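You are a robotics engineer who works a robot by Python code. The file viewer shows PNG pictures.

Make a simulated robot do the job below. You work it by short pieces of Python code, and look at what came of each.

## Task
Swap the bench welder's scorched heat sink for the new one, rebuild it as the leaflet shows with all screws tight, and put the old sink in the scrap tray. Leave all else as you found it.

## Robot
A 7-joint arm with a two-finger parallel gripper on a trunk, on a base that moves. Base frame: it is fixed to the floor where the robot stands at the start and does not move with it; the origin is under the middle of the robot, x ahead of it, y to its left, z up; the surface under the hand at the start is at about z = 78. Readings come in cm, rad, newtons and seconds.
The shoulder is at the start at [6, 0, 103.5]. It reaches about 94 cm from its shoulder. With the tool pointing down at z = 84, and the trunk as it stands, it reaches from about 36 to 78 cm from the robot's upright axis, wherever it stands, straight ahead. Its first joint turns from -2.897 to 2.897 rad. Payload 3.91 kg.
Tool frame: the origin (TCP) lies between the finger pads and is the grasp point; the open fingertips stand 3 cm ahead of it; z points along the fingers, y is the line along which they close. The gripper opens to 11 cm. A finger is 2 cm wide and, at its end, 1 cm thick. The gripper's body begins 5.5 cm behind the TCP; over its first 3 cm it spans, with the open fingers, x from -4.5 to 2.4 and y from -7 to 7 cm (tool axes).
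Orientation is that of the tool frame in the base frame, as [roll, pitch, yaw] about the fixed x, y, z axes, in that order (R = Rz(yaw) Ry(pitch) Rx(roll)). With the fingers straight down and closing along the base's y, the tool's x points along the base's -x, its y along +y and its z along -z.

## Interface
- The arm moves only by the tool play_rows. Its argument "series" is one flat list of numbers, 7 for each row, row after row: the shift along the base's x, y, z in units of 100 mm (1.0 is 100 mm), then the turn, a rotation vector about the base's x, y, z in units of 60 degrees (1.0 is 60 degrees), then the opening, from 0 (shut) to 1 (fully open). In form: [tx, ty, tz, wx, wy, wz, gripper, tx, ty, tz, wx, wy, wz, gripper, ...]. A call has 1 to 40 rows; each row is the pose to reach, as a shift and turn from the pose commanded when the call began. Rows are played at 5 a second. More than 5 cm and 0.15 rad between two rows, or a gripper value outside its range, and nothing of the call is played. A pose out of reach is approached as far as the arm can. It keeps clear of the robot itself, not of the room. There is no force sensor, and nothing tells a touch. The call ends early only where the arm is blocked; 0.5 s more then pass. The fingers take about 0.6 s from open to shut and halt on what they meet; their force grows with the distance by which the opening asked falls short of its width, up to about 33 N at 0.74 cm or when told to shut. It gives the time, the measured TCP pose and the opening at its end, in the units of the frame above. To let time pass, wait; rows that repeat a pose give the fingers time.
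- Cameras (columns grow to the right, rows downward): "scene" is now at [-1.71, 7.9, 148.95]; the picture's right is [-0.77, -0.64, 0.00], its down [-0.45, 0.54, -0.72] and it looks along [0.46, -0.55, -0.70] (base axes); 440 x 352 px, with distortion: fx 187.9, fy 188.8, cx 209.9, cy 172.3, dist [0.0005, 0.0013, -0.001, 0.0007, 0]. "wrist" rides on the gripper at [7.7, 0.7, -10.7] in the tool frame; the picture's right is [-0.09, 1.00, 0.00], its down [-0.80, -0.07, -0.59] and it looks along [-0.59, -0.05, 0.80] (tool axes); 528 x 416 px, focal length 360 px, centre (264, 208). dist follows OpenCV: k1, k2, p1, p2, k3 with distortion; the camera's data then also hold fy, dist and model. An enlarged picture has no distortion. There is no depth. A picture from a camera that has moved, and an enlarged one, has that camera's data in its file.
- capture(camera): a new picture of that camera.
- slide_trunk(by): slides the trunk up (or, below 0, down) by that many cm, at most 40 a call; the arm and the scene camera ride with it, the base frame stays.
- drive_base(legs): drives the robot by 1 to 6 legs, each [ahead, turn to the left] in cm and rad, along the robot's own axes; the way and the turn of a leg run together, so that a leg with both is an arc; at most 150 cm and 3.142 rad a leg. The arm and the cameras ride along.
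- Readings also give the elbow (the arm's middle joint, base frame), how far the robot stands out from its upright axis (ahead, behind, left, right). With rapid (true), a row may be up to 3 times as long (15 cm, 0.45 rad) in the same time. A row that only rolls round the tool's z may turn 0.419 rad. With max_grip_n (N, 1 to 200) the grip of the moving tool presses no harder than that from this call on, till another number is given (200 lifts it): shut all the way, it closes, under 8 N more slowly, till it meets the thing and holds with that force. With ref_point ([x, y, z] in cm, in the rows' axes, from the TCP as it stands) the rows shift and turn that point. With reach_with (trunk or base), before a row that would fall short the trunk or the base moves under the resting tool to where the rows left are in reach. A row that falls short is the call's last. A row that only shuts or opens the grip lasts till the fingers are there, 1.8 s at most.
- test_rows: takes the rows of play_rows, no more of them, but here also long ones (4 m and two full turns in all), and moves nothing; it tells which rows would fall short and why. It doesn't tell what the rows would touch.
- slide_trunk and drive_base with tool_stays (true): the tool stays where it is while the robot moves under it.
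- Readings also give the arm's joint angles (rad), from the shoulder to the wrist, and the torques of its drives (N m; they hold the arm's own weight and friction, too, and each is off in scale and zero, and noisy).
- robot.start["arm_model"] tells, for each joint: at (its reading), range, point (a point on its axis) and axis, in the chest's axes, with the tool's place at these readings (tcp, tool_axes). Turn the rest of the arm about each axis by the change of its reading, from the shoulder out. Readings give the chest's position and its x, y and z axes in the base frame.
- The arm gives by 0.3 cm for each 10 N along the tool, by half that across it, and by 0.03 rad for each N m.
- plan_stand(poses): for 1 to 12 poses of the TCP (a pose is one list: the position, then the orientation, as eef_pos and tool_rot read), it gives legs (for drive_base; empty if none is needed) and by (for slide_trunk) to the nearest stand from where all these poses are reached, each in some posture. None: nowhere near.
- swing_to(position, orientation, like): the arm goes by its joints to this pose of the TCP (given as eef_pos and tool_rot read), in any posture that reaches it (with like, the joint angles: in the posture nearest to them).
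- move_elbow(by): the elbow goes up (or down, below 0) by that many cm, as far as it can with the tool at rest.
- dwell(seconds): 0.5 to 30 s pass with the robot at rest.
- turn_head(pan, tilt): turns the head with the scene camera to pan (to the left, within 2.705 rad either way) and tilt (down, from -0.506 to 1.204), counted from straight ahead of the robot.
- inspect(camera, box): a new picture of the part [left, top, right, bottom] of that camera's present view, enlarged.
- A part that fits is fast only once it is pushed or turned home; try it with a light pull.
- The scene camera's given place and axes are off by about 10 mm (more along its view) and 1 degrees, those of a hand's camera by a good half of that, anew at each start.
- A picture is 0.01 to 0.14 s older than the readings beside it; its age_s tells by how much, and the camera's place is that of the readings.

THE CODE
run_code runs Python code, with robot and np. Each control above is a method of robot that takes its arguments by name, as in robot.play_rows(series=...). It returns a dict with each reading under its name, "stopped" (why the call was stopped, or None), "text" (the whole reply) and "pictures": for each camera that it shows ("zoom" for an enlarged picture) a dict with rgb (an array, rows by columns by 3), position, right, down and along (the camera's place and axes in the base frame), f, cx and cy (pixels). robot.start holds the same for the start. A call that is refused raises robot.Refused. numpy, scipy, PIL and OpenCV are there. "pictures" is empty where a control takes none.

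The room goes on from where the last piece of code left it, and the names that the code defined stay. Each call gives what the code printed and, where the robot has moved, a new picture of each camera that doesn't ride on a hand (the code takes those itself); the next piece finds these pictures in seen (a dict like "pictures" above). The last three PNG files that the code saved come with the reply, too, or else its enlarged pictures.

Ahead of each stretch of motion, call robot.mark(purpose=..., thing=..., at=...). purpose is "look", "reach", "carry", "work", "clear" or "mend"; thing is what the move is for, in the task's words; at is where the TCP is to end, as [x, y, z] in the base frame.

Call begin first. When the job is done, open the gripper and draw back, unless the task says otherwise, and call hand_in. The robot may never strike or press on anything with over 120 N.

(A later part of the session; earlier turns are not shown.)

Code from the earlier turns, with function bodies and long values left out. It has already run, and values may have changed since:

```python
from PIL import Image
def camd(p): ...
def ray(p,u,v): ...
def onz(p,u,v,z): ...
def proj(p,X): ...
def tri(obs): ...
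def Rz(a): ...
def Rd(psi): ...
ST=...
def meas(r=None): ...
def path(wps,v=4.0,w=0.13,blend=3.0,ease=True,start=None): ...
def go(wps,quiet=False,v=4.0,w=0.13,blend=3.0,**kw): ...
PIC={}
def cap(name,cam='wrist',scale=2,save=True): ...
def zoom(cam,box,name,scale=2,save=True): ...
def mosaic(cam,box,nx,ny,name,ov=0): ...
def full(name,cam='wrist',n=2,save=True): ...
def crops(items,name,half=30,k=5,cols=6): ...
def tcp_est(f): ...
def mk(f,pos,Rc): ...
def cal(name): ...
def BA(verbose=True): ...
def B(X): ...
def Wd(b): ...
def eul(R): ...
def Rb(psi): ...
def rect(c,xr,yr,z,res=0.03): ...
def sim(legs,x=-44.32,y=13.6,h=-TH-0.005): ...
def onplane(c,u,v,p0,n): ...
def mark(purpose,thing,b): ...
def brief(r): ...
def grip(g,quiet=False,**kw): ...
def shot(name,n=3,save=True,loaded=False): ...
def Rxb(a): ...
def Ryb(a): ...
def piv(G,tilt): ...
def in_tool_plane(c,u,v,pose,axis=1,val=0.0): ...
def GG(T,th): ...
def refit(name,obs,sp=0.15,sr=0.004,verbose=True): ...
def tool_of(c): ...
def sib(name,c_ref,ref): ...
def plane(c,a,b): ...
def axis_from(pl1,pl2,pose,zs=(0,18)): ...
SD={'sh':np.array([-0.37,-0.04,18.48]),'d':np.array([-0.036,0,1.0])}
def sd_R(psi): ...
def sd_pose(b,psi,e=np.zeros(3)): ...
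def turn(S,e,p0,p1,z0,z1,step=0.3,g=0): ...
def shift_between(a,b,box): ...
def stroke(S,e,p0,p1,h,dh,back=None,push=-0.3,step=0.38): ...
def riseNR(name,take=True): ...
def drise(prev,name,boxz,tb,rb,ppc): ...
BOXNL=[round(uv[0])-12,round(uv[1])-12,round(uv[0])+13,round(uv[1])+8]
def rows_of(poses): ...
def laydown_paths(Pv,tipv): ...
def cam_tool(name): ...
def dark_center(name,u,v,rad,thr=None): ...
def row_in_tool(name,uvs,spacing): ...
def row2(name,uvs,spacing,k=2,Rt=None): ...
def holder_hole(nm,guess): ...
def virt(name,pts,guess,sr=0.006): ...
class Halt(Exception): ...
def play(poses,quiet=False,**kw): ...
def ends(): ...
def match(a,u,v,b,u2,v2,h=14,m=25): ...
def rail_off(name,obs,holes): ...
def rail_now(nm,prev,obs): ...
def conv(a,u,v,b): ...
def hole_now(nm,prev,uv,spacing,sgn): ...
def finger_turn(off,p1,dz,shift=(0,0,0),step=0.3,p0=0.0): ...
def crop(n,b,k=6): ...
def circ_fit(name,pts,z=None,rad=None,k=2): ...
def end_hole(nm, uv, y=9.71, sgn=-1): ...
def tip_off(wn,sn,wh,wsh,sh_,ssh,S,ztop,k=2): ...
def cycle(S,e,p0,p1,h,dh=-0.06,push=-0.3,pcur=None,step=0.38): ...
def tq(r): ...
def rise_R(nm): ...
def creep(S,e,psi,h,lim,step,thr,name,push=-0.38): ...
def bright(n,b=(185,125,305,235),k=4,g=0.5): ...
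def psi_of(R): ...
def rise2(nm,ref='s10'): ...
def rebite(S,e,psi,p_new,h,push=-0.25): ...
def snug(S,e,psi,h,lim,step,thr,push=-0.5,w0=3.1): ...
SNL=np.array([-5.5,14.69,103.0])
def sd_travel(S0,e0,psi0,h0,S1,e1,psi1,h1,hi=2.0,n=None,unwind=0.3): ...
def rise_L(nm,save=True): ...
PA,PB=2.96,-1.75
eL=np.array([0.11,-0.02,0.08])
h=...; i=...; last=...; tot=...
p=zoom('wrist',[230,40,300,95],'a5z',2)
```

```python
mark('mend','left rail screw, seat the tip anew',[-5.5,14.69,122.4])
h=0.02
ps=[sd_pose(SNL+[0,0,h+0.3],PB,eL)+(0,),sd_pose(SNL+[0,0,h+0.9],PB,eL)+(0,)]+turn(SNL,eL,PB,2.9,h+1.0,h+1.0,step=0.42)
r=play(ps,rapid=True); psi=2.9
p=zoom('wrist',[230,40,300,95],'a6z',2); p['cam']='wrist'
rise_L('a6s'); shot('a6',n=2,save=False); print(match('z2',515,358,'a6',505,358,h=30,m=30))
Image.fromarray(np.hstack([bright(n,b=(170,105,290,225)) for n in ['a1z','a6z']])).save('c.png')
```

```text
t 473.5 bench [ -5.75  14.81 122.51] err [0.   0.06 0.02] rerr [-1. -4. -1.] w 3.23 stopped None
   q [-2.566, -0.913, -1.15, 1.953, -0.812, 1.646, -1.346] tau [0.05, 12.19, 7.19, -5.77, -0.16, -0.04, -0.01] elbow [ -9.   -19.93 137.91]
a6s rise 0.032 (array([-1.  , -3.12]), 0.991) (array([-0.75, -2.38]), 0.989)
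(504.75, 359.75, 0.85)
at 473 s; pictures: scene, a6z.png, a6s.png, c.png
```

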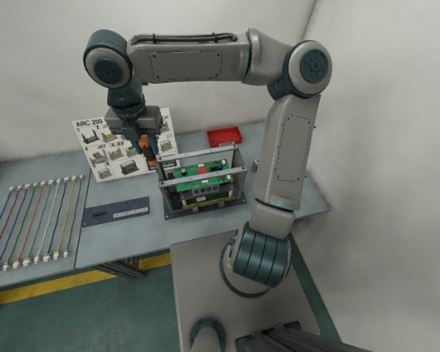

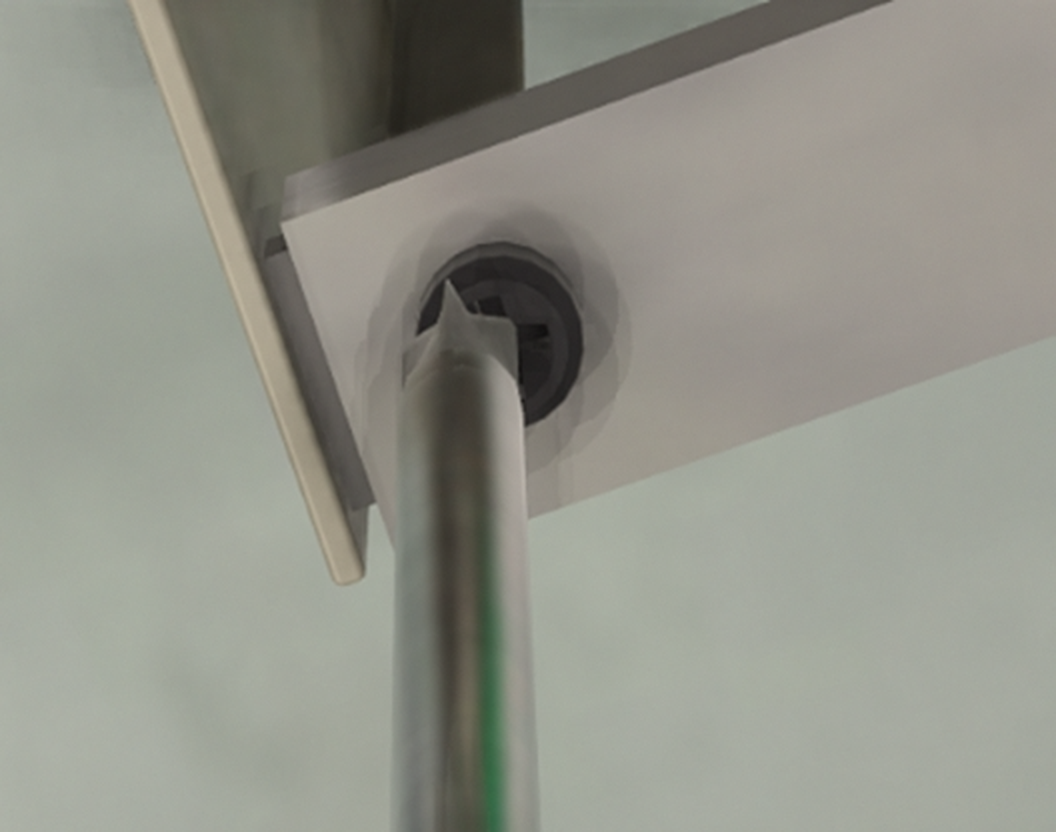

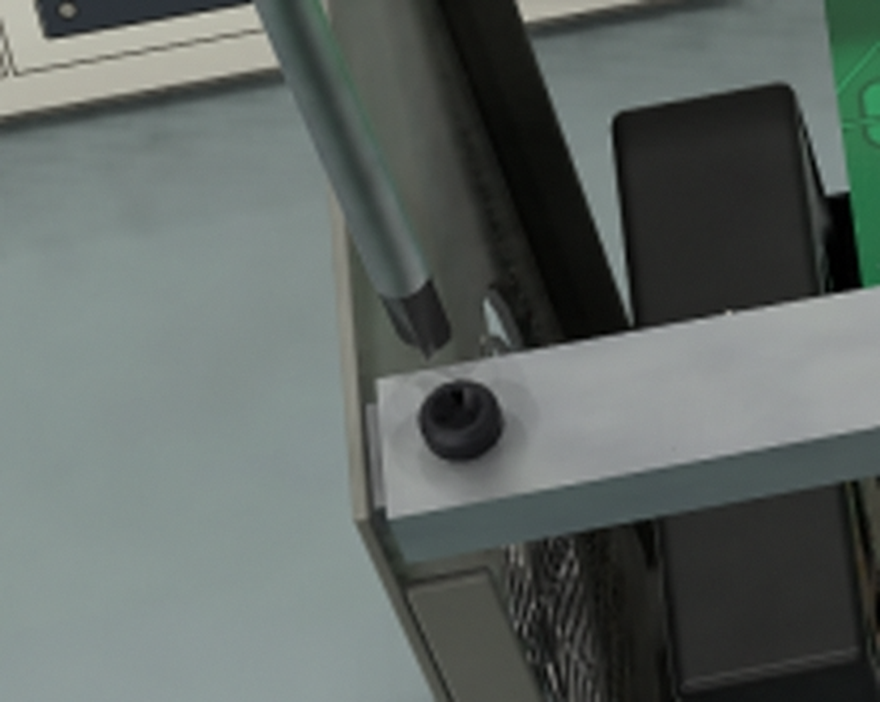

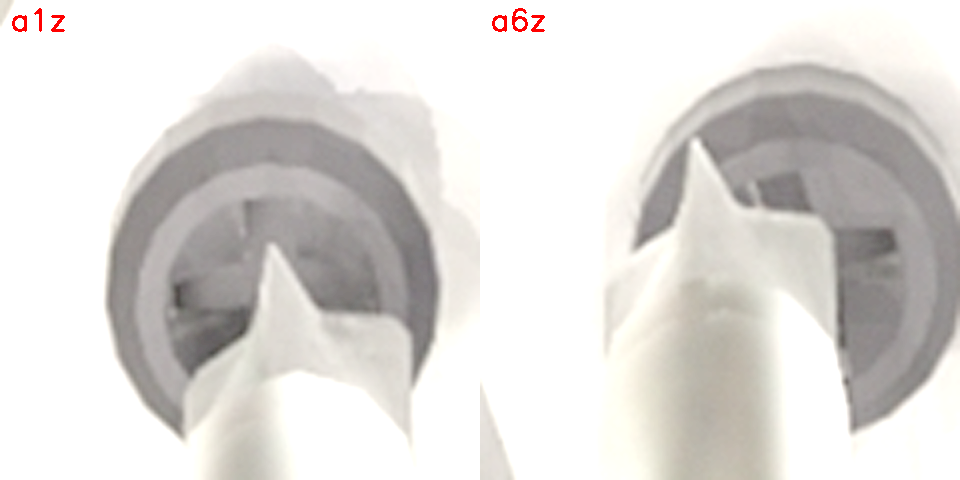

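```python
shn=onz(cam_tool('a6z'),461/2,337/2,18.52); print(shn)
SD['sh']=np.round(shn,3)
e_=tip_off('a6z','a6s',(500,344),(461,337),(458,407),(427,344),SNL,103.02)
SD['d']=np.array([0.012,-0.008,1.0]); eL=np.array([e_[0],e_[1],0.05])
r=play([sd_pose(SNL+[0,0,h+z],psi,eL)+(0,) for z in (0.75,0.45,0.1,-0.25)],rapid=True)
p=zoom('wrist',[230,40,300,95],'a7z',2,save=False); p['cam']='wrist'
rise_L('a7s')
Image.fromarray(np.hstack([bright(n,b=(170,105,290,225)) for n in ['a6z','a7z']])).save('c.png')
```

```text
[ 0.39 -0.16 18.52]
shoulder - head [0.31 0.12 0.89] res [-0.3  0.1  0.3 -0.1]
e [ 0.16  0.04 -0.06]
t 474.5 bench [ -5.81  14.87 121.56] err [0.01 0.18 0.32] rerr [-4. -0. -1.] w 3.23 stopped None
   q [-2.569, -0.922, -1.169, 1.967, -0.812, 1.632, -1.344] tau [0.69, 11.27, 4.99, -3.17, -0.23, -0.13, 0.01] elbow [ -8.93 -19.84 137.91]
a7s rise 0.011 (array([-1.62, -2.38]), 0.99) (array([-1.5 , -2.12]), 0.99)
at 475 s; pictures: scene, a7s.png, c.png
```

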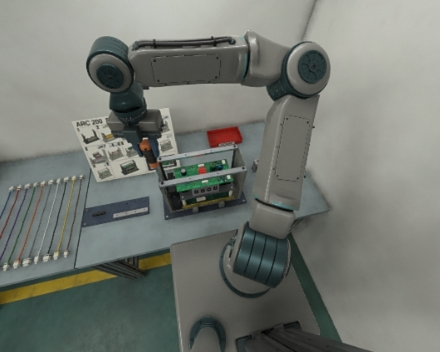

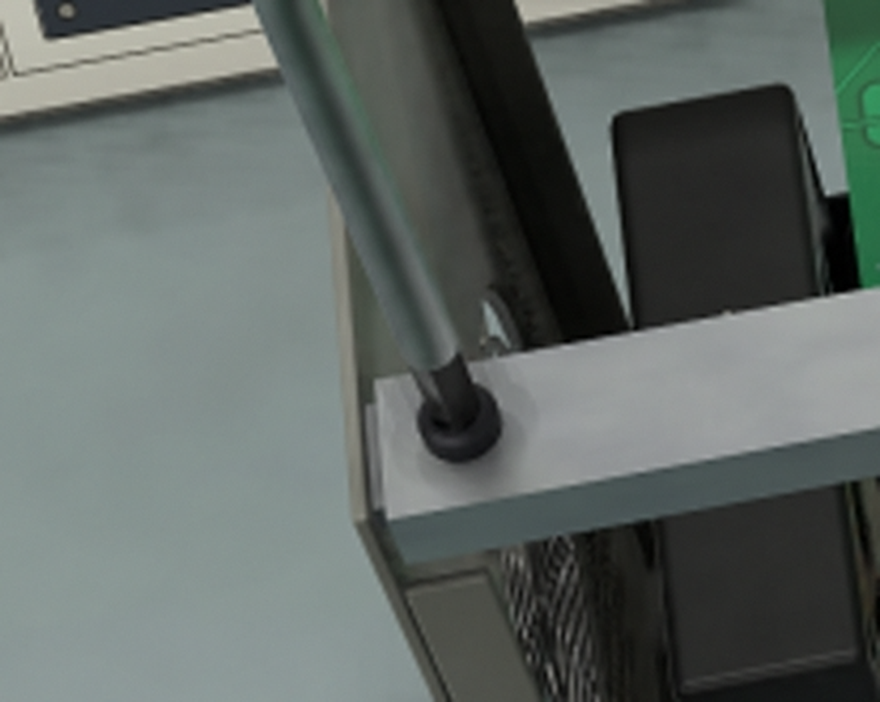

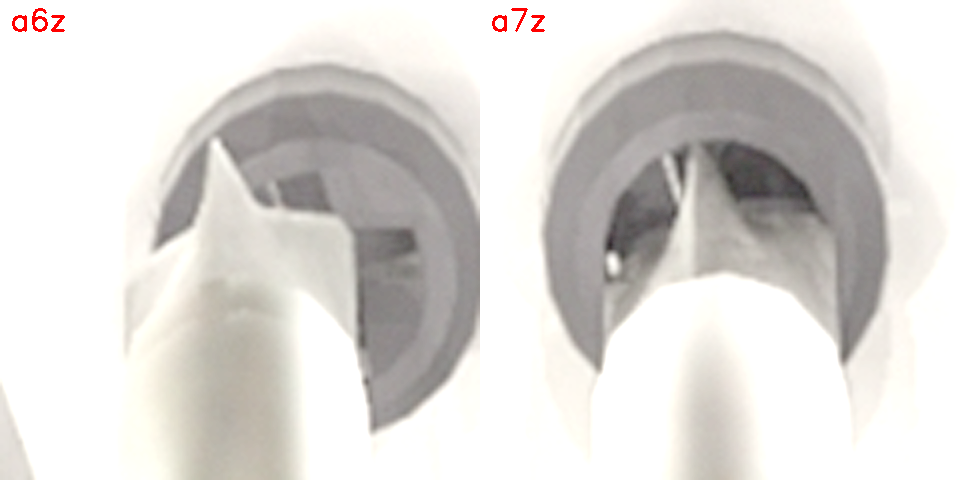

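```python
mark('work','left rail screw, tighten',[-5.5,14.69,121.5])
push=-0.42; h=0.01
r=play(turn(SNL,eL,psi,0.0,h-0.33,h+push,step=0.33),rapid=True); psi=0.0; h=0.0
t=tq(r)+0.04; print('tau',t)
if t<0.2:
    r=play(turn(SNL,eL,psi,-1.9,h+push,h+push,step=0.3),rapid=True); psi=-1.9; t=tq(r)+0.04; print('tau',t)
p=zoom('wrist',[230,40,300,95],'a8z',2,save=False); p['cam']='wrist'
rise_L('a8s')
Image.fromarray(np.hstack([bright(n,b=(170,105,290,225)) for n in ['a7z','a8z']])).save('c.png')
```

```text
t 477.0 bench [ -5.4   14.87 121.5 ] err [0.09 0.2  0.44] rerr [-11.  -5.  -0.] w 3.23 stopped None
   q [-2.082, -0.12, -1.363, 1.972, -0.14, 1.185, 0.771] tau [-0.39, 0.68, 1.6, -4.19, 0.58, 0.09, 0.04] elbow [-30.47  -8.44 151.11]
tau 0.08
t 478.9 bench [ -5.65  14.46 121.49] err [ 0.06 -0.04  0.44] rerr [-2.  2.  9.] w 3.23 stopped None
   q [-1.689, -0.038, -1.037, 1.972, -0.049, 1.197, 2.566] tau [0.03, -2.65, 0.55, -4.88, 0.44, -0.68, 0.18] elbow [-32.25  -6.22 151.31]
tau 0.22
a8s rise -0.0 (array([-2.75, -1.5 ]), 0.989) (array([-2.75, -1.5 ]), 0.989)
at 479 s; pictures: scene, a8s.png, c.png
```

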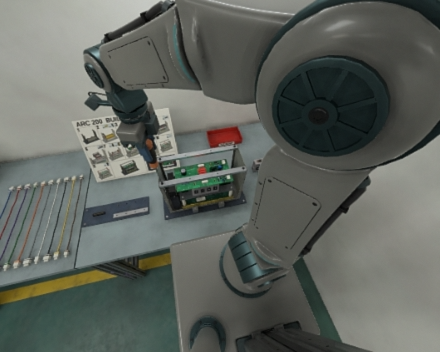

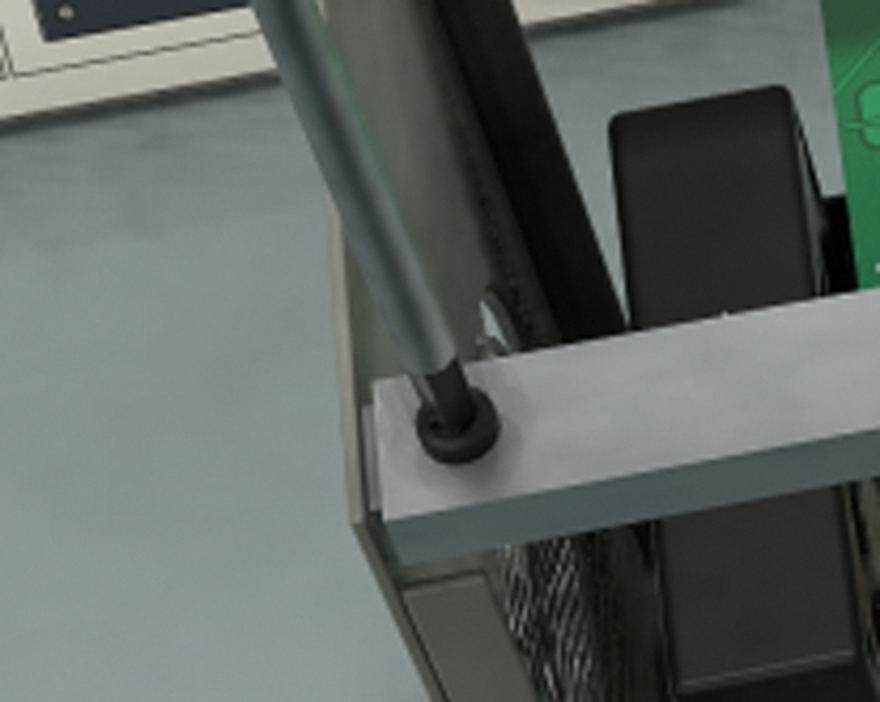

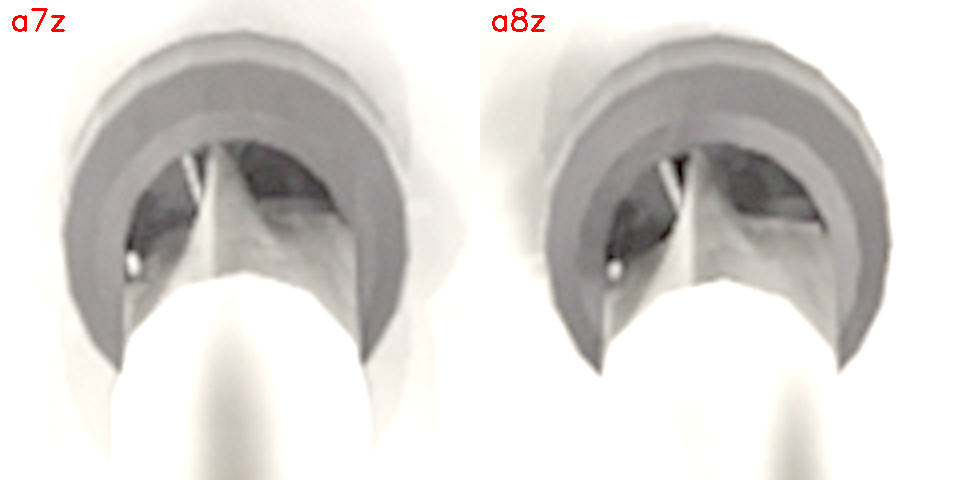

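```python
p_new=psi+0.1+1.5*np.pi
r=rebite(SNL,eL,psi,p_new,h); psi=p_new
p=zoom('wrist',[230,40,300,95],'a9z',2,save=False); p['cam']='wrist'
Image.fromarray(np.hstack([bright(n,b=(170,105,290,225)) for n in ['a7z','a9z']])).save('c.png')
```

```text
t 482.7 bench [ -5.74  14.8  121.52] err [0.09 0.11 0.3 ] rerr [ 1.  1. -2.] w 3.2 stopped None
   q [-2.545, -0.878, -1.194, 1.969, -0.784, 1.592, -1.391] tau [-0.29, 10.91, 4.9, -4.33, -0.28, -0.22, -0.08] elbow [-10.22 -19.84 138.79]
at 483 s; pictures: scene, c.png
```

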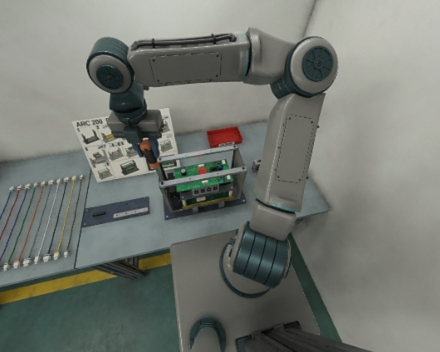

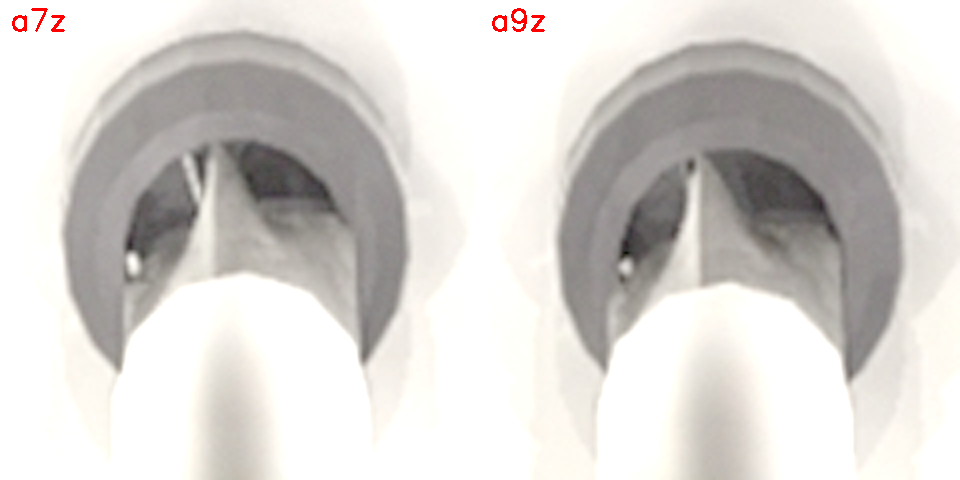

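```python
r=play(turn(SNL,eL,psi,psi-1.9,h-0.42,h-0.5,step=0.28),rapid=True); psi-=1.9; print('tau',tq(r)+0.04)
if tq(r)+0.04<0.7: psi=snug(SNL,eL,psi,h,psi-2.0,0.18,0.72,w0=r['gripper_width'])
p=zoom('wrist',[230,40,300,95],'b0z',2,save=False); p['cam']='wrist'
rise_L('b0s'); brief(ST['last'])
Image.fromarray(np.hstack([bright(n,b=(170,105,290,225)) for n in ['a9z','b0z']])).save('c.png')
```

```text
t 484.7 bench [ -5.45  14.88 121.49] err [0.13 0.08 0.52] rerr [-3. -5. 15.] w 3.2 stopped None
   q [-2.276, -0.351, -1.386, 1.972, -0.36, 1.244, -0.009] tau [0.44, 3.86, 1.7, -3.81, 0.73, -0.1, 0.42] elbow [-24.71 -13.97 149.5 ]
tau 0.45999999999999996
psi 0.83 tau 0.45 dz 0.52 rerr 13.0 w 3.2
psi 0.65 tau 0.46 dz 0.59 rerr 11.0 w 3.2
psi 0.47 tau 0.45 dz 0.59 rerr 14.0 w 3.2
psi 0.29 tau 0.46 dz 0.56 rerr 15.0 w 3.2
psi 0.11 tau 0.56 dz 0.56 rerr 16.0 w 3.23
psi -0.07 tau 0.77 dz 0.56 rerr 22.0 w 3.23
b0s rise -0.011 (array([-1.38, -2.12]), 0.991) (array([-1.5 , -2.38]), 0.99)
t 488.7 bench [ -5.26  14.74 121.53] err [0.23 0.09 0.56] rerr [-9. -2. 22.] w 3.23 stopped None
   q [-2.009, -0.094, -1.314, 1.974, -0.11, 1.182, 0.785] tau [-0.05, -0.07, 0.28, -4.39, 0.95, 0.16, 0.73] elbow [-31.04  -7.75 151.55]
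at 489 s; pictures: scene, b0s.png, c.png
```

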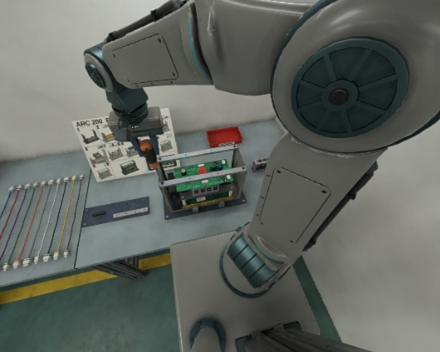

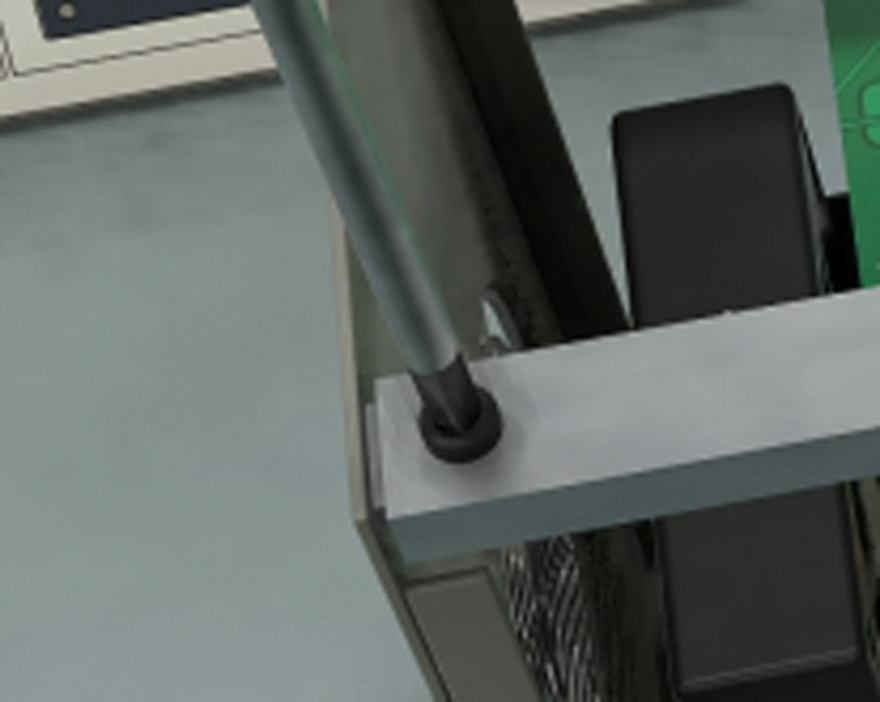

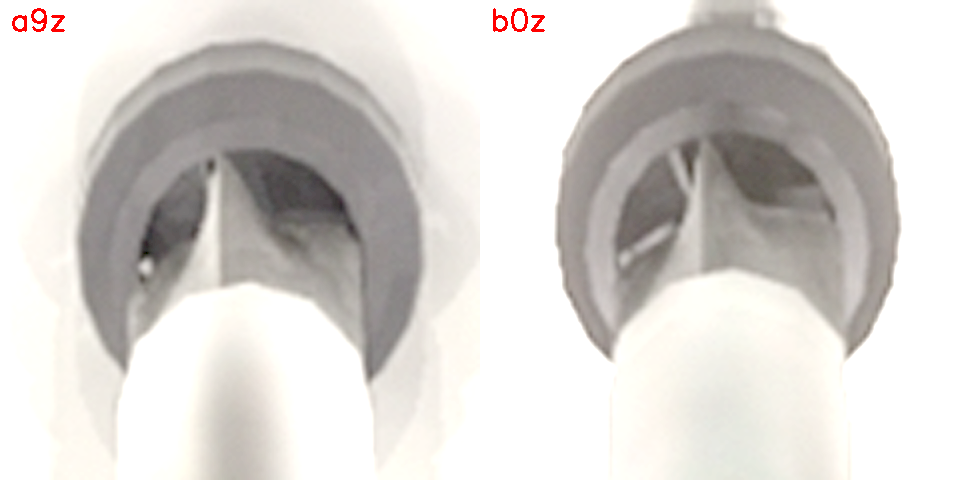

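```python
psi=snug(SNL,eL,psi,h,psi-0.08,0.08,0.9,w0=3.23)
SFL=np.array([5.5,14.69,103.0]); SFR=np.array([5.5,-14.69,103.0]); eF=np.array([0.16,0.04,0.05])
ps=sd_travel(SNL,eL,psi,h,SFL,eF,2.97,0.95,hi=0.8,unwind=0.2)
tr=robot.test_rows(series=rows_of(ps))['text']; print(len(ps),tr[:300])
if 'every row' in tr and tq(ST['last'])>0.7:
    mark('carry','screwdriver to the far left rail screw',[5.5,14.69,122.5])
    r=play(ps,rapid=True); psi=2.97
    p=zoom('wrist',[230,40,300,95],'b1z',2); p['cam']='wrist'
    sc=robot.capture(camera='scene')['pictures']['scene']; u,v=proj(sc,Wd(SFL)); BOXFL=[round(u-12),round(v-12),round(u+13),round(v+8)]; u,v=proj(sc,Wd(SFR)); BOXFR=[round(u-12),round(v-12),round(u+13),round(v+8)]
    p=zoom('scene',BOXFL,'b1s',2); p['cam']='scene'
```

```text
psi -0.15 tau 1.25 dz 0.52 rerr 41.0 w 3.29
15 every row is in reach
t 492.6 bench [  5.18  14.66 122.48] err [ 0.   -0.01  0.06] rerr [-4. -0. -0.] w 3.24 stopped None
   q [-2.658, -0.909, -1.382, 1.656, -0.885, 1.679, -1.696] tau [-0.1, 14.95, 7.55, -5.14, -0.02, -0.02, 0.02] elbow [ -7.65 -17.31 137.48]
at 493 s; pictures: scene, b1z.png, b1s.png
```

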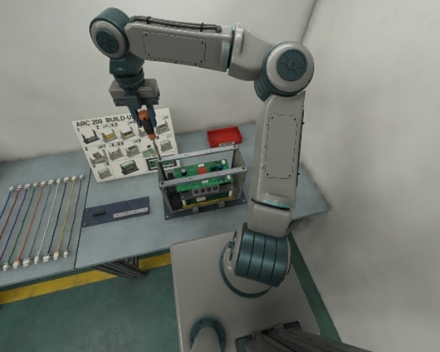

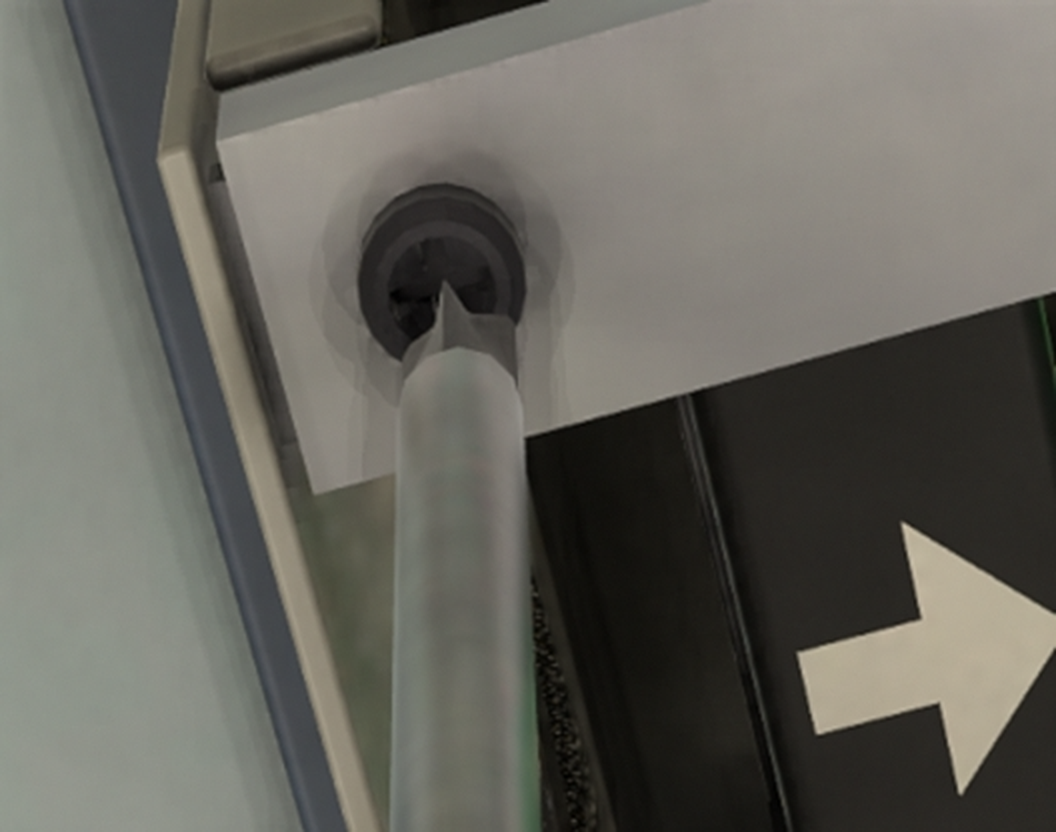

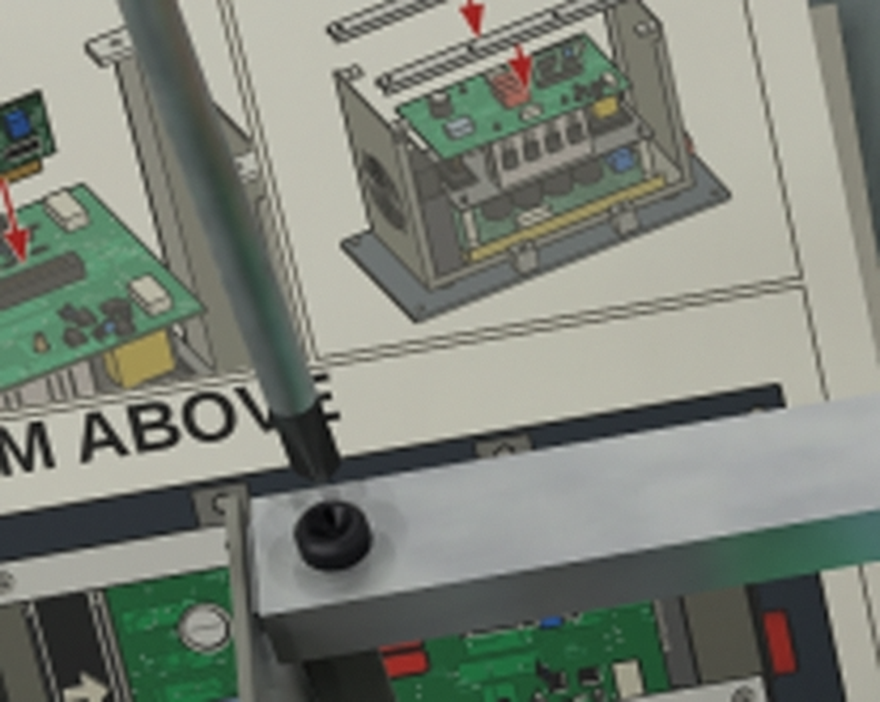

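```python
SD['sh']=np.round(onz(cam_tool('b1z'),459/2,336/2,18.52),3); print(SD['sh'])
e_=tip_off('b1z','b1s',(442,287),(459,336),(331,521),(317,467),SFL,103.0)
eF=np.array([e_[0],e_[1],0.05]); h=0.0
mark('work','far left rail screw, make sure it is tight',[5.5,14.69,121.5])
r=play([sd_pose(SFL+[0,0,h+z],psi,eF)+(0,) for z in (0.5,0.1,-0.25)],rapid=True)
p=zoom('wrist',[230,40,300,95],'b2z',2,save=False); p['cam']='wrist'
p=zoom('scene',BOXFL,'b2s',2); p['cam']='scene'
Image.fromarray(np.hstack([bright(n,b=(170,85,290,205)) for n in ['b1z','b2z']])).save('c.png')
```

```text
[ 0.39 -0.17 18.52]
shoulder - head [ 0.   -0.08  1.02] res [-0.4  0.1  0.5 -0.1]
e [ 0.16 -0.04  0.12]
t 493.4 bench [  5.33  14.78 121.43] err [0.16 0.03 0.21] rerr [-3.  0. -3.] w 3.24 stopped None
   q [-2.656, -0.92, -1.395, 1.676, -0.892, 1.658, -1.686] tau [0.66, 13.45, 6.57, -3.99, -0.24, -0.04, 0.04] elbow [ -7.29 -17.46 137.24]
at 493 s; pictures: scene, b2s.png, c.png
```

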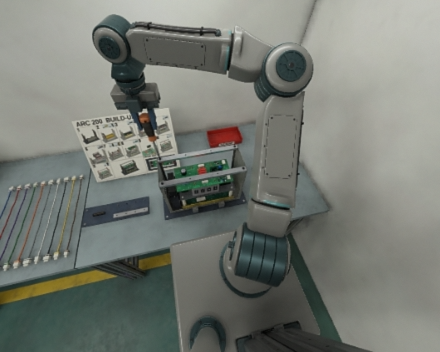

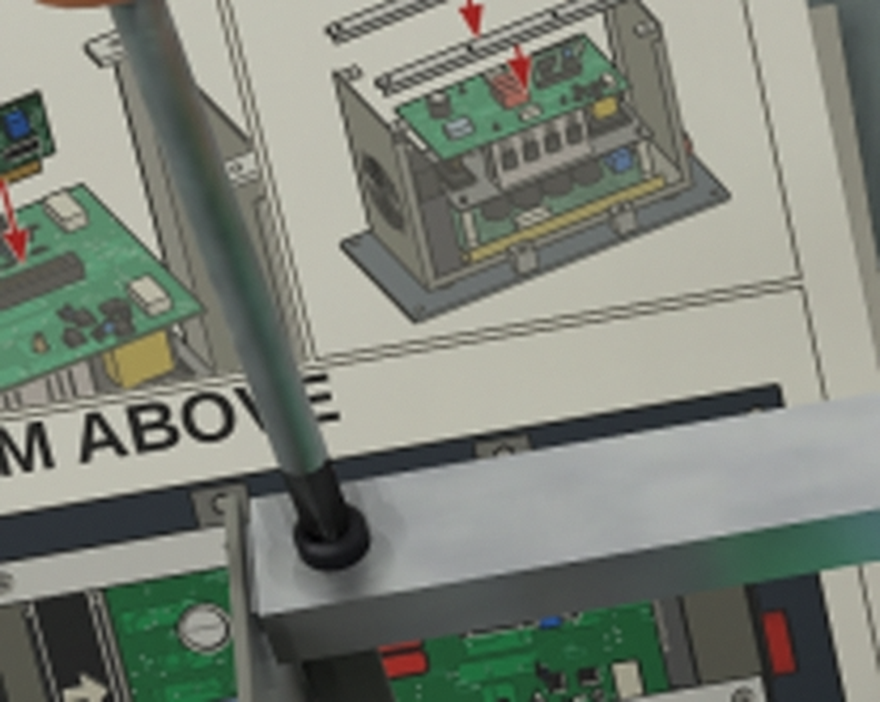

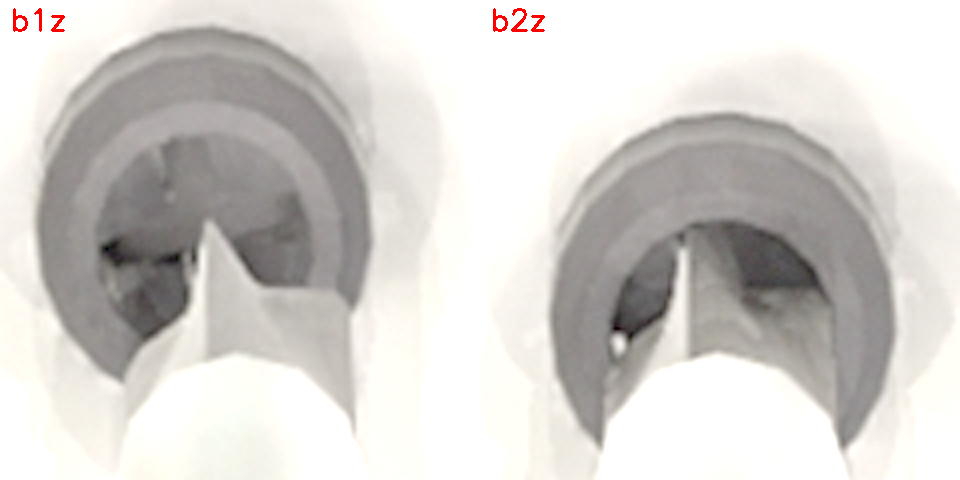

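```python
psi=snug(SFL,eF,psi,h,psi-0.6,0.15,0.72,w0=3.24)
p=zoom('wrist',[230,40,300,95],'b3z',2,save=False); p['cam']='wrist'
Image.fromarray(np.hstack([bright(n,b=(170,85,290,205)) for n in ['b2z','b3z']])).save('c.png')
```

```text
psi 2.82 tau 0.06 dz 0.53 rerr 1.0 w 3.24
psi 2.67 tau 0.09 dz 0.59 rerr 2.0 w 3.24
psi 2.52 tau 0.09 dz 0.46 rerr 3.0 w 3.24
psi 2.37 tau 0.02 dz 0.46 rerr -0.0 w 3.24
at 496 s; pictures: scene, c.png
```

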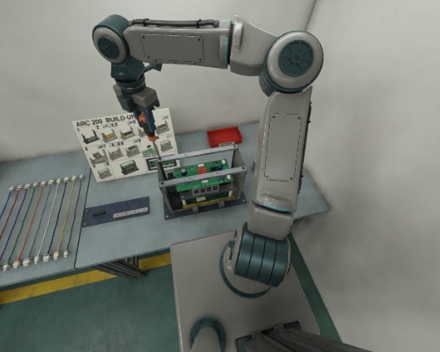

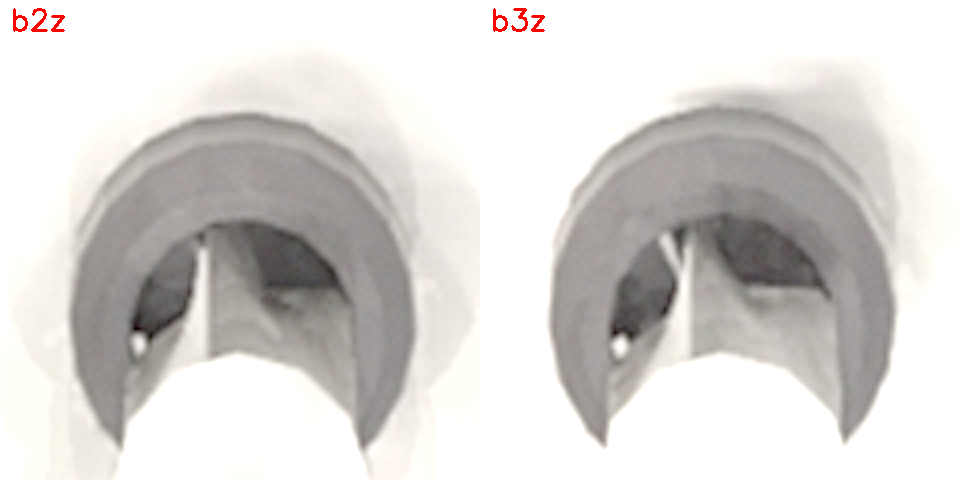

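```python
r=play(turn(SFL,eF,psi,psi-3.0,h-0.5,h-0.5,step=0.33),rapid=True); psi-=3.0; t=tq(r)+0.04; print('tau',t)
if t<0.42:
    d=min(0.9,psi+2.1); r=play(turn(SFL,eF,psi,psi-d,h-0.5,h-0.5,step=0.28),rapid=True); psi-=d; t=tq(r)+0.04; print('tau',t)
p=zoom('wrist',[230,40,300,95],'b4z',2,save=False); p['cam']='wrist'
Image.fromarray(np.hstack([bright(n,b=(170,85,290,205)) for n in ['b3z','b4z']])).save('c.png'); print(psi)
```

```text
t 498.7 bench [  5.55  14.68 121.38] err [0.06 0.03 0.41] rerr [-9. -8.  9.] w 3.24 stopped None
   q [-2.728, -0.421, -1.951, 1.689, -0.426, 1.304, 1.482] tau [-0.7, 8.4, 2.53, -4.73, 0.68, -0.26, 0.4] elbow [-18.85 -10.39 147.79]
tau 0.44
-0.6299999999999994
at 499 s; pictures: scene, c.png
```

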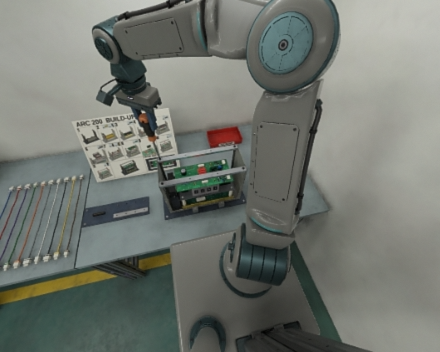

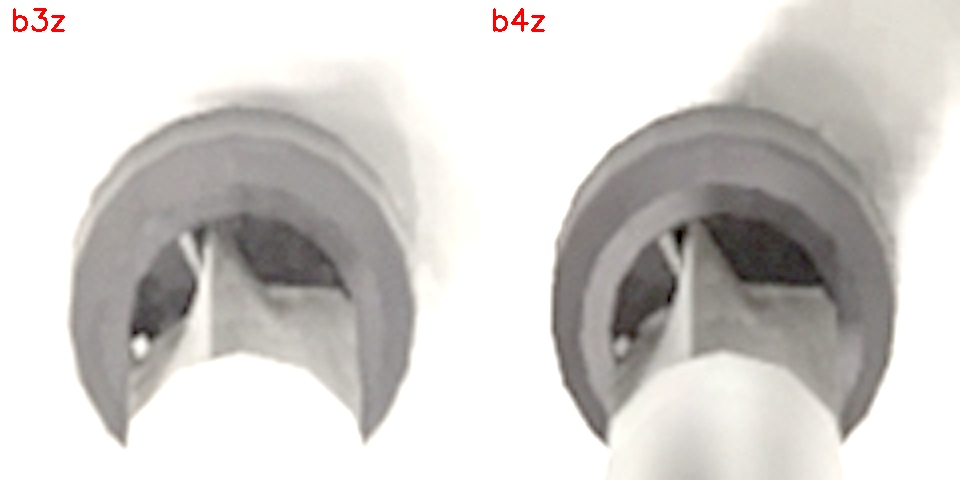

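```python
r=play(turn(SFL,eF,psi,psi-0.5,h-0.5,h-0.5,step=0.25),rapid=True); psi-=0.5; print('tau',tq(r)+0.04)
if tq(r)+0.04<0.8: psi=snug(SFL,eF,psi,h,-2.05,0.15,0.8,w0=3.24)
p=zoom('wrist',[230,40,300,95],'b5z',2,save=False); p['cam']='wrist'
Image.fromarray(np.hstack([bright(n,b=(170,85,290,205)) for n in ['b4z','b5z']])).save('c.png'); brief(ST['last'])
for p1 in (1.40,2.97):
    ps=sd_travel(SFL,eF,psi,h,SFR,eF,p1,0.95,hi=1.0,unwind=0.2); tr=robot.test_rows(series=rows_of(ps)); print(p1,len(ps),tr['text'][:400],[k for k in tr.keys()])
```

```text
t 499.6 bench [  5.42  14.52 121.48] err [-0.01 -0.07  0.51] rerr [-3. -5. 17.] w 3.24 stopped None
   q [-2.724, -0.421, -1.95, 1.689, -0.424, 1.309, 1.974] tau [-0.52, 8.47, 2.56, -4.43, 0.76, -0.55, 0.46] elbow [-18.62 -10.47 147.69]
tau 0.5
psi -1.28 tau 0.52 dz 0.44 rerr 19.0 w 3.24
psi -1.43 tau 0.6 dz 0.42 rerr 21.0 w 3.24
psi -1.58 tau 0.6 dz 0.42 rerr 22.0 w 3.24
psi -1.73 tau 1.18 dz 0.45 rerr 39.0 w 3.28
t 502.0 bench [  5.26  14.63 121.42] err [-0.07  0.07  0.45] rerr [-8. -0. 39.] w 3.28 stopped None
   q [-2.773, -0.396, -2.018, 1.682, -0.389, 1.309, 2.529] tau [0.42, 8.22, 1.46, -5.25, 0.5, -0.58, 1.14] elbow [-19.03  -9.56 148.09]
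1.4 15 every row is in reach ['stopped', 'text', 'every row is in reach', 'pictures']
2.97 20 every row is in reach ['stopped', 'text', 'every row is in reach', 'pictures']
at 502 s; pictures: scene, c.png
```

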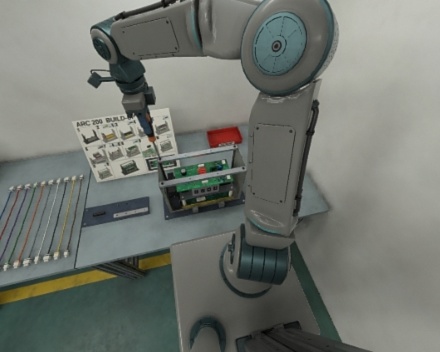

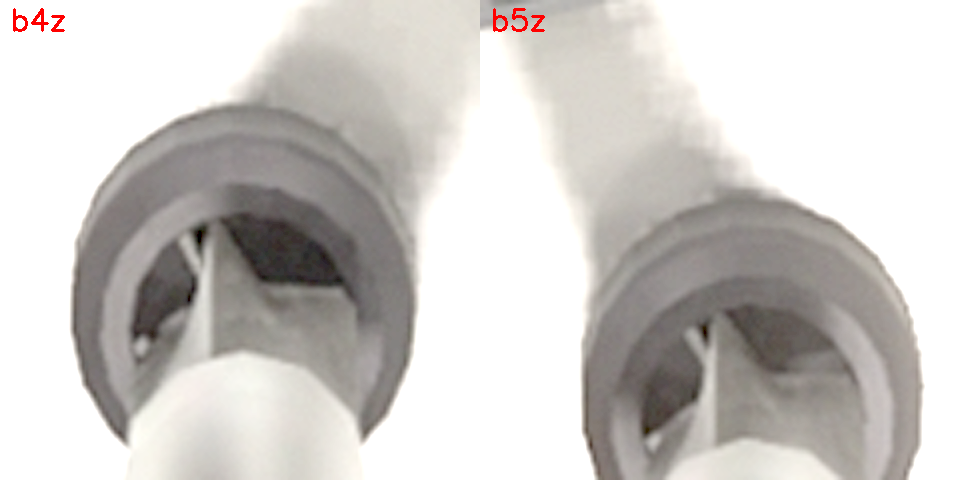

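```python
mark('carry','screwdriver to the far right rail screw',[5.5,-14.69,122.5])
ps=sd_travel(SFL,eF,psi,h,SFR,eF,2.95,0.95,hi=1.0,unwind=0.2)
r=play(ps,rapid=True); psi=2.95
p=zoom('wrist',[230,40,300,95],'c1z',2); p['cam']='wrist'
p=zoom('scene',BOXFR,'c1s',2); p['cam']='scene'
```

```text
t 506.4 bench [  5.13 -14.68 122.39] err [-0.04 -0.05 -0.03] rerr [-4. -2. -4.] w 3.28 stopped None
   q [-1.897, -0.991, -1.215, 1.817, -0.913, 1.735, -2.213] tau [0.08, 14.29, 8.27, -5.42, -0.09, 0.14, -0.07] elbow [-22.01 -35.46 135.44]
at 506 s; pictures: scene, c1z.png, c1s.png
```

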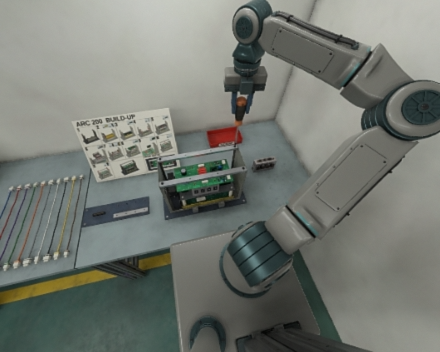

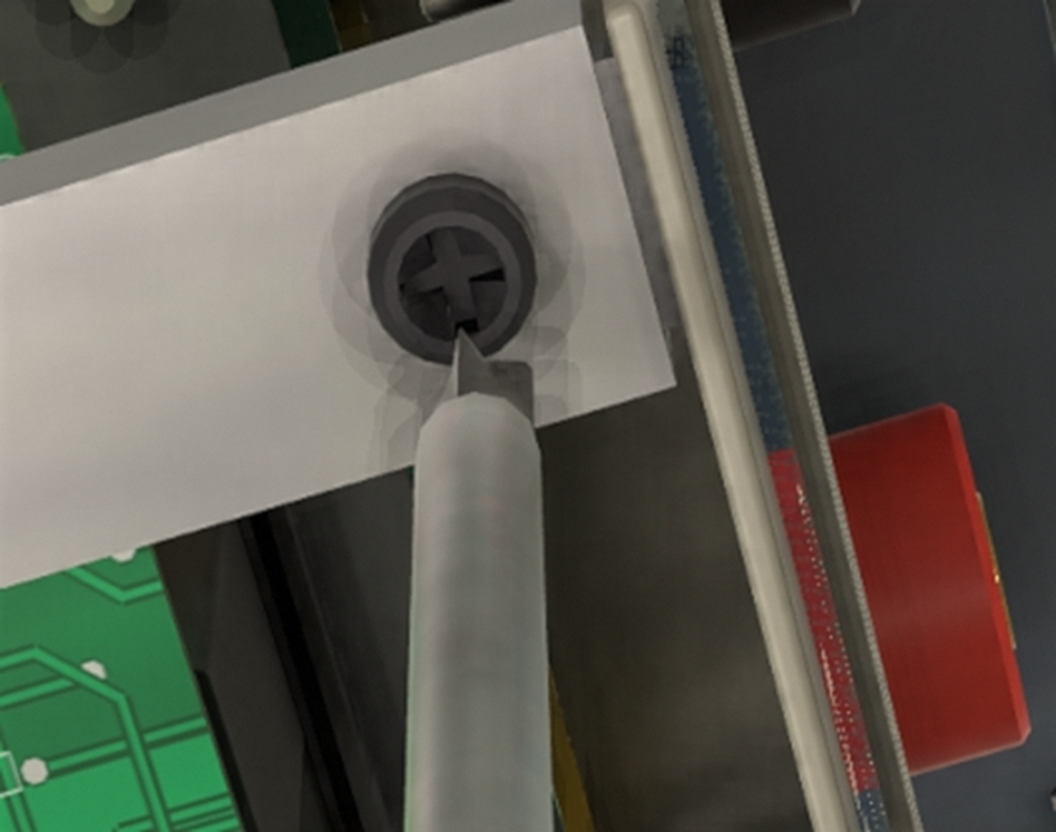

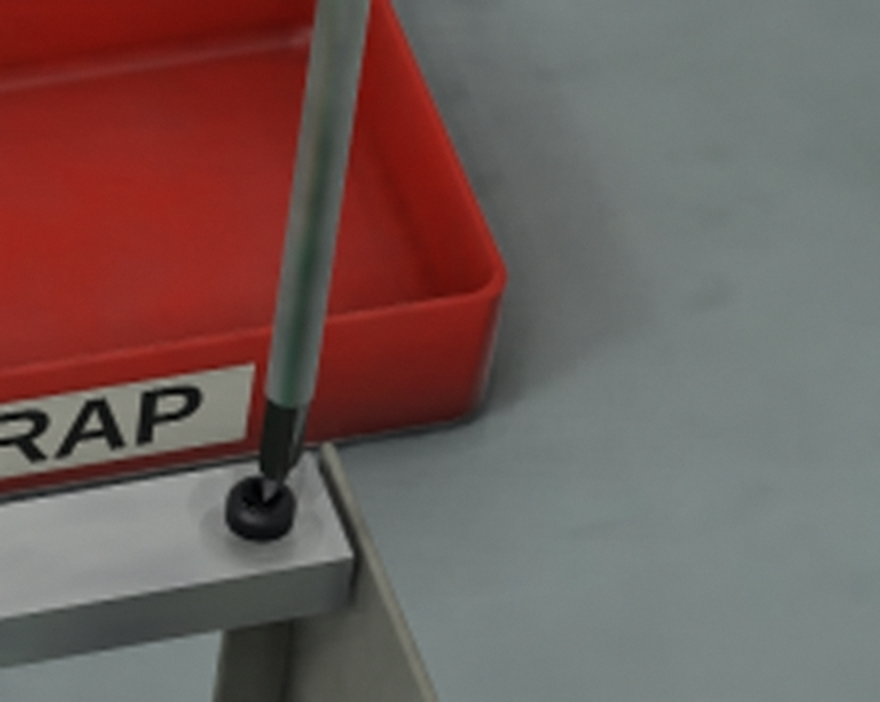

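```python
SD['sh']=np.round(onz(cam_tool('c1z'),477/2,383/2,18.52),3); print(SD['sh'])
e_=tip_off('c1z','c1s',(453,280),(477,383),(262,495),(279,467),SFR,103.0)
SD['d']=np.array([0.0,-0.003,1.0]); eF=np.array([e_[0],e_[1],0.05]); h=0.0
mark('work','far right rail screw, make sure it is tight',[5.5,-14.69,121.5])
r=play([sd_pose(SFR+[0,0,h+z],psi,eF)+(0,) for z in (0.75,0.45,0.1,-0.25)],rapid=True)
p=zoom('wrist',[230,40,300,95],'c2z',2,save=False); p['cam']='wrist'
p=zoom('scene',BOXFR,'c2s',2); p['cam']='scene'
Image.fromarray(np.hstack([bright(n,b=(175,105,295,225)) for n in ['c1z','c2z']])).save('c.png')
```

```text
[ 0.15 -0.09 18.52]
shoulder - head [-0.31 -0.04  0.84] res [ 0.2  0.  -0.3 -0. ]
e [ 0.1  -0.06 -0.07]
t 507.6 bench [  5.17 -14.49 121.53] err [-0.08  0.14  0.31] rerr [-4. -2. -1.] w 3.28 stopped None
   q [-1.894, -1.002, -1.223, 1.841, -0.93, 1.709, -2.206] tau [0.15, 12.6, 6.62, -3.68, -0.03, -0.48, -0.02] elbow [-22.13 -35.42 135.13]
at 508 s; pictures: scene, c2s.png, c.png
```

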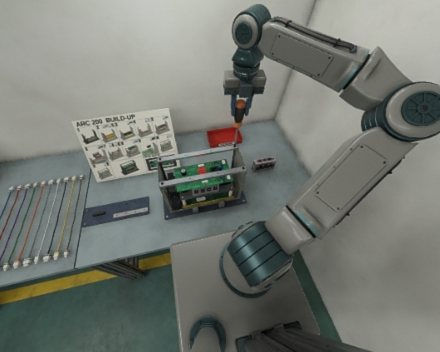

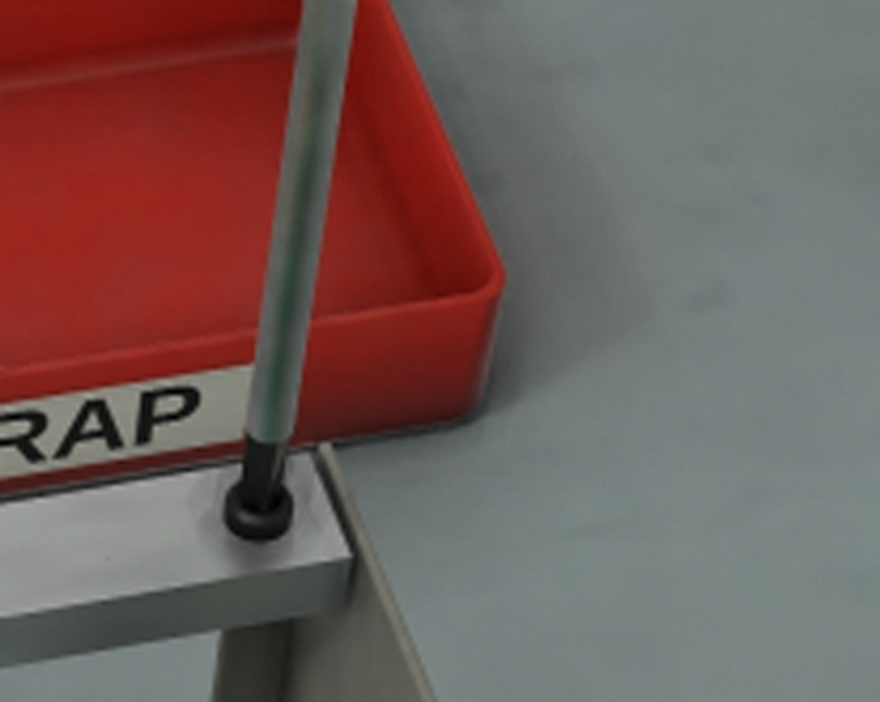

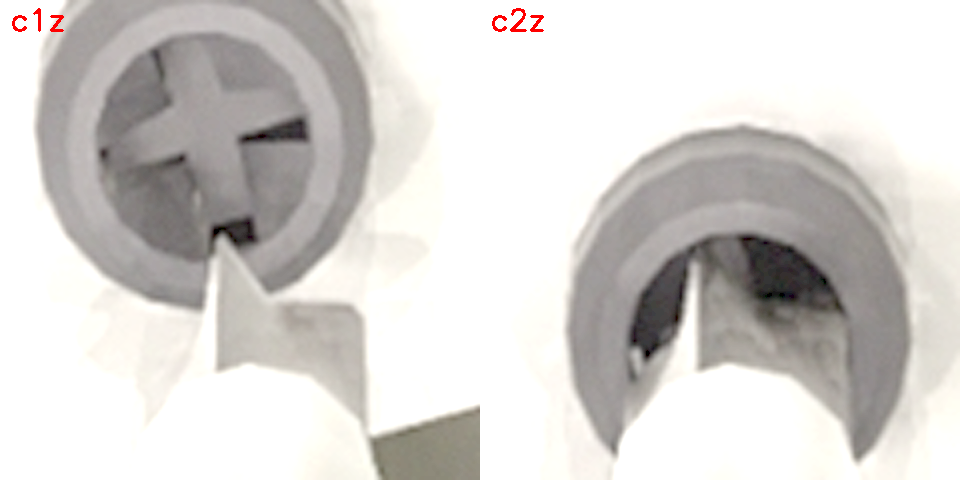

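```python
r=play([sd_pose(SFR+[0,0,h-0.45],psi-x,eF)+(0,) for x in (0.15,0.38)],rapid=True,quiet=True); psi-=0.38; t=tq(r)+0.04; print('tau',t)
if t<0.15:
    r=play(turn(SFR,eF,psi,psi-3.7,h-0.45,h-0.5,step=0.33),rapid=True); psi-=3.7; t=tq(r)+0.04; print('tau',t)
if t<0.8: psi=snug(SFR,eF,psi,h,-2.6,0.14,0.8,w0=r['gripper_width'])
p=zoom('wrist',[230,40,300,95],'c3z',2,save=False); p['cam']='wrist'
Image.fromarray(np.hstack([bright(n,b=(175,105,295,225)) for n in ['c2z','c3z']])).save('c.png'); brief(ST['last']); shot('c3',n=2)
```

```text
tau 0.06
t 511.8 bench [  5.61 -14.83 121.57] err [ 0.1  -0.08  0.6 ] rerr [-11.  -2.  19.] w 3.28 stopped None
   q [-1.977, -0.208, -2.026, 1.829, -0.208, 1.223, 1.127] tau [0.05, 6.07, 1.63, -4.54, 1.07, -0.43, 0.45] elbow [-28.64 -14.47 150.35]
tau 0.49
psi -1.27 tau 0.4 dz 0.6 rerr 13.0 w 3.28
psi -1.41 tau 0.56 dz 0.41 rerr 15.0 w 3.28
psi -1.55 tau 0.59 dz 0.41 rerr 17.0 w 3.28
psi -1.69 tau 0.61 dz 0.45 rerr 19.0 w 3.28
psi -1.83 tau 1.05 dz 0.49 rerr 38.0 w 3.33
t 514.7 bench [  5.53 -14.73 121.46] err [0.12 0.06 0.49] rerr [-3.  2. 38.] w 3.33 stopped None
   q [-2.063, -0.176, -2.143, 1.833, -0.161, 1.216, 1.765] tau [1.09, 6.17, -0.05, -5.05, 0.47, -0.19, 1.01] elbow [-28.62 -13.27 150.8 ]
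at 515 s; pictures: scene, c.png, c3.png
```

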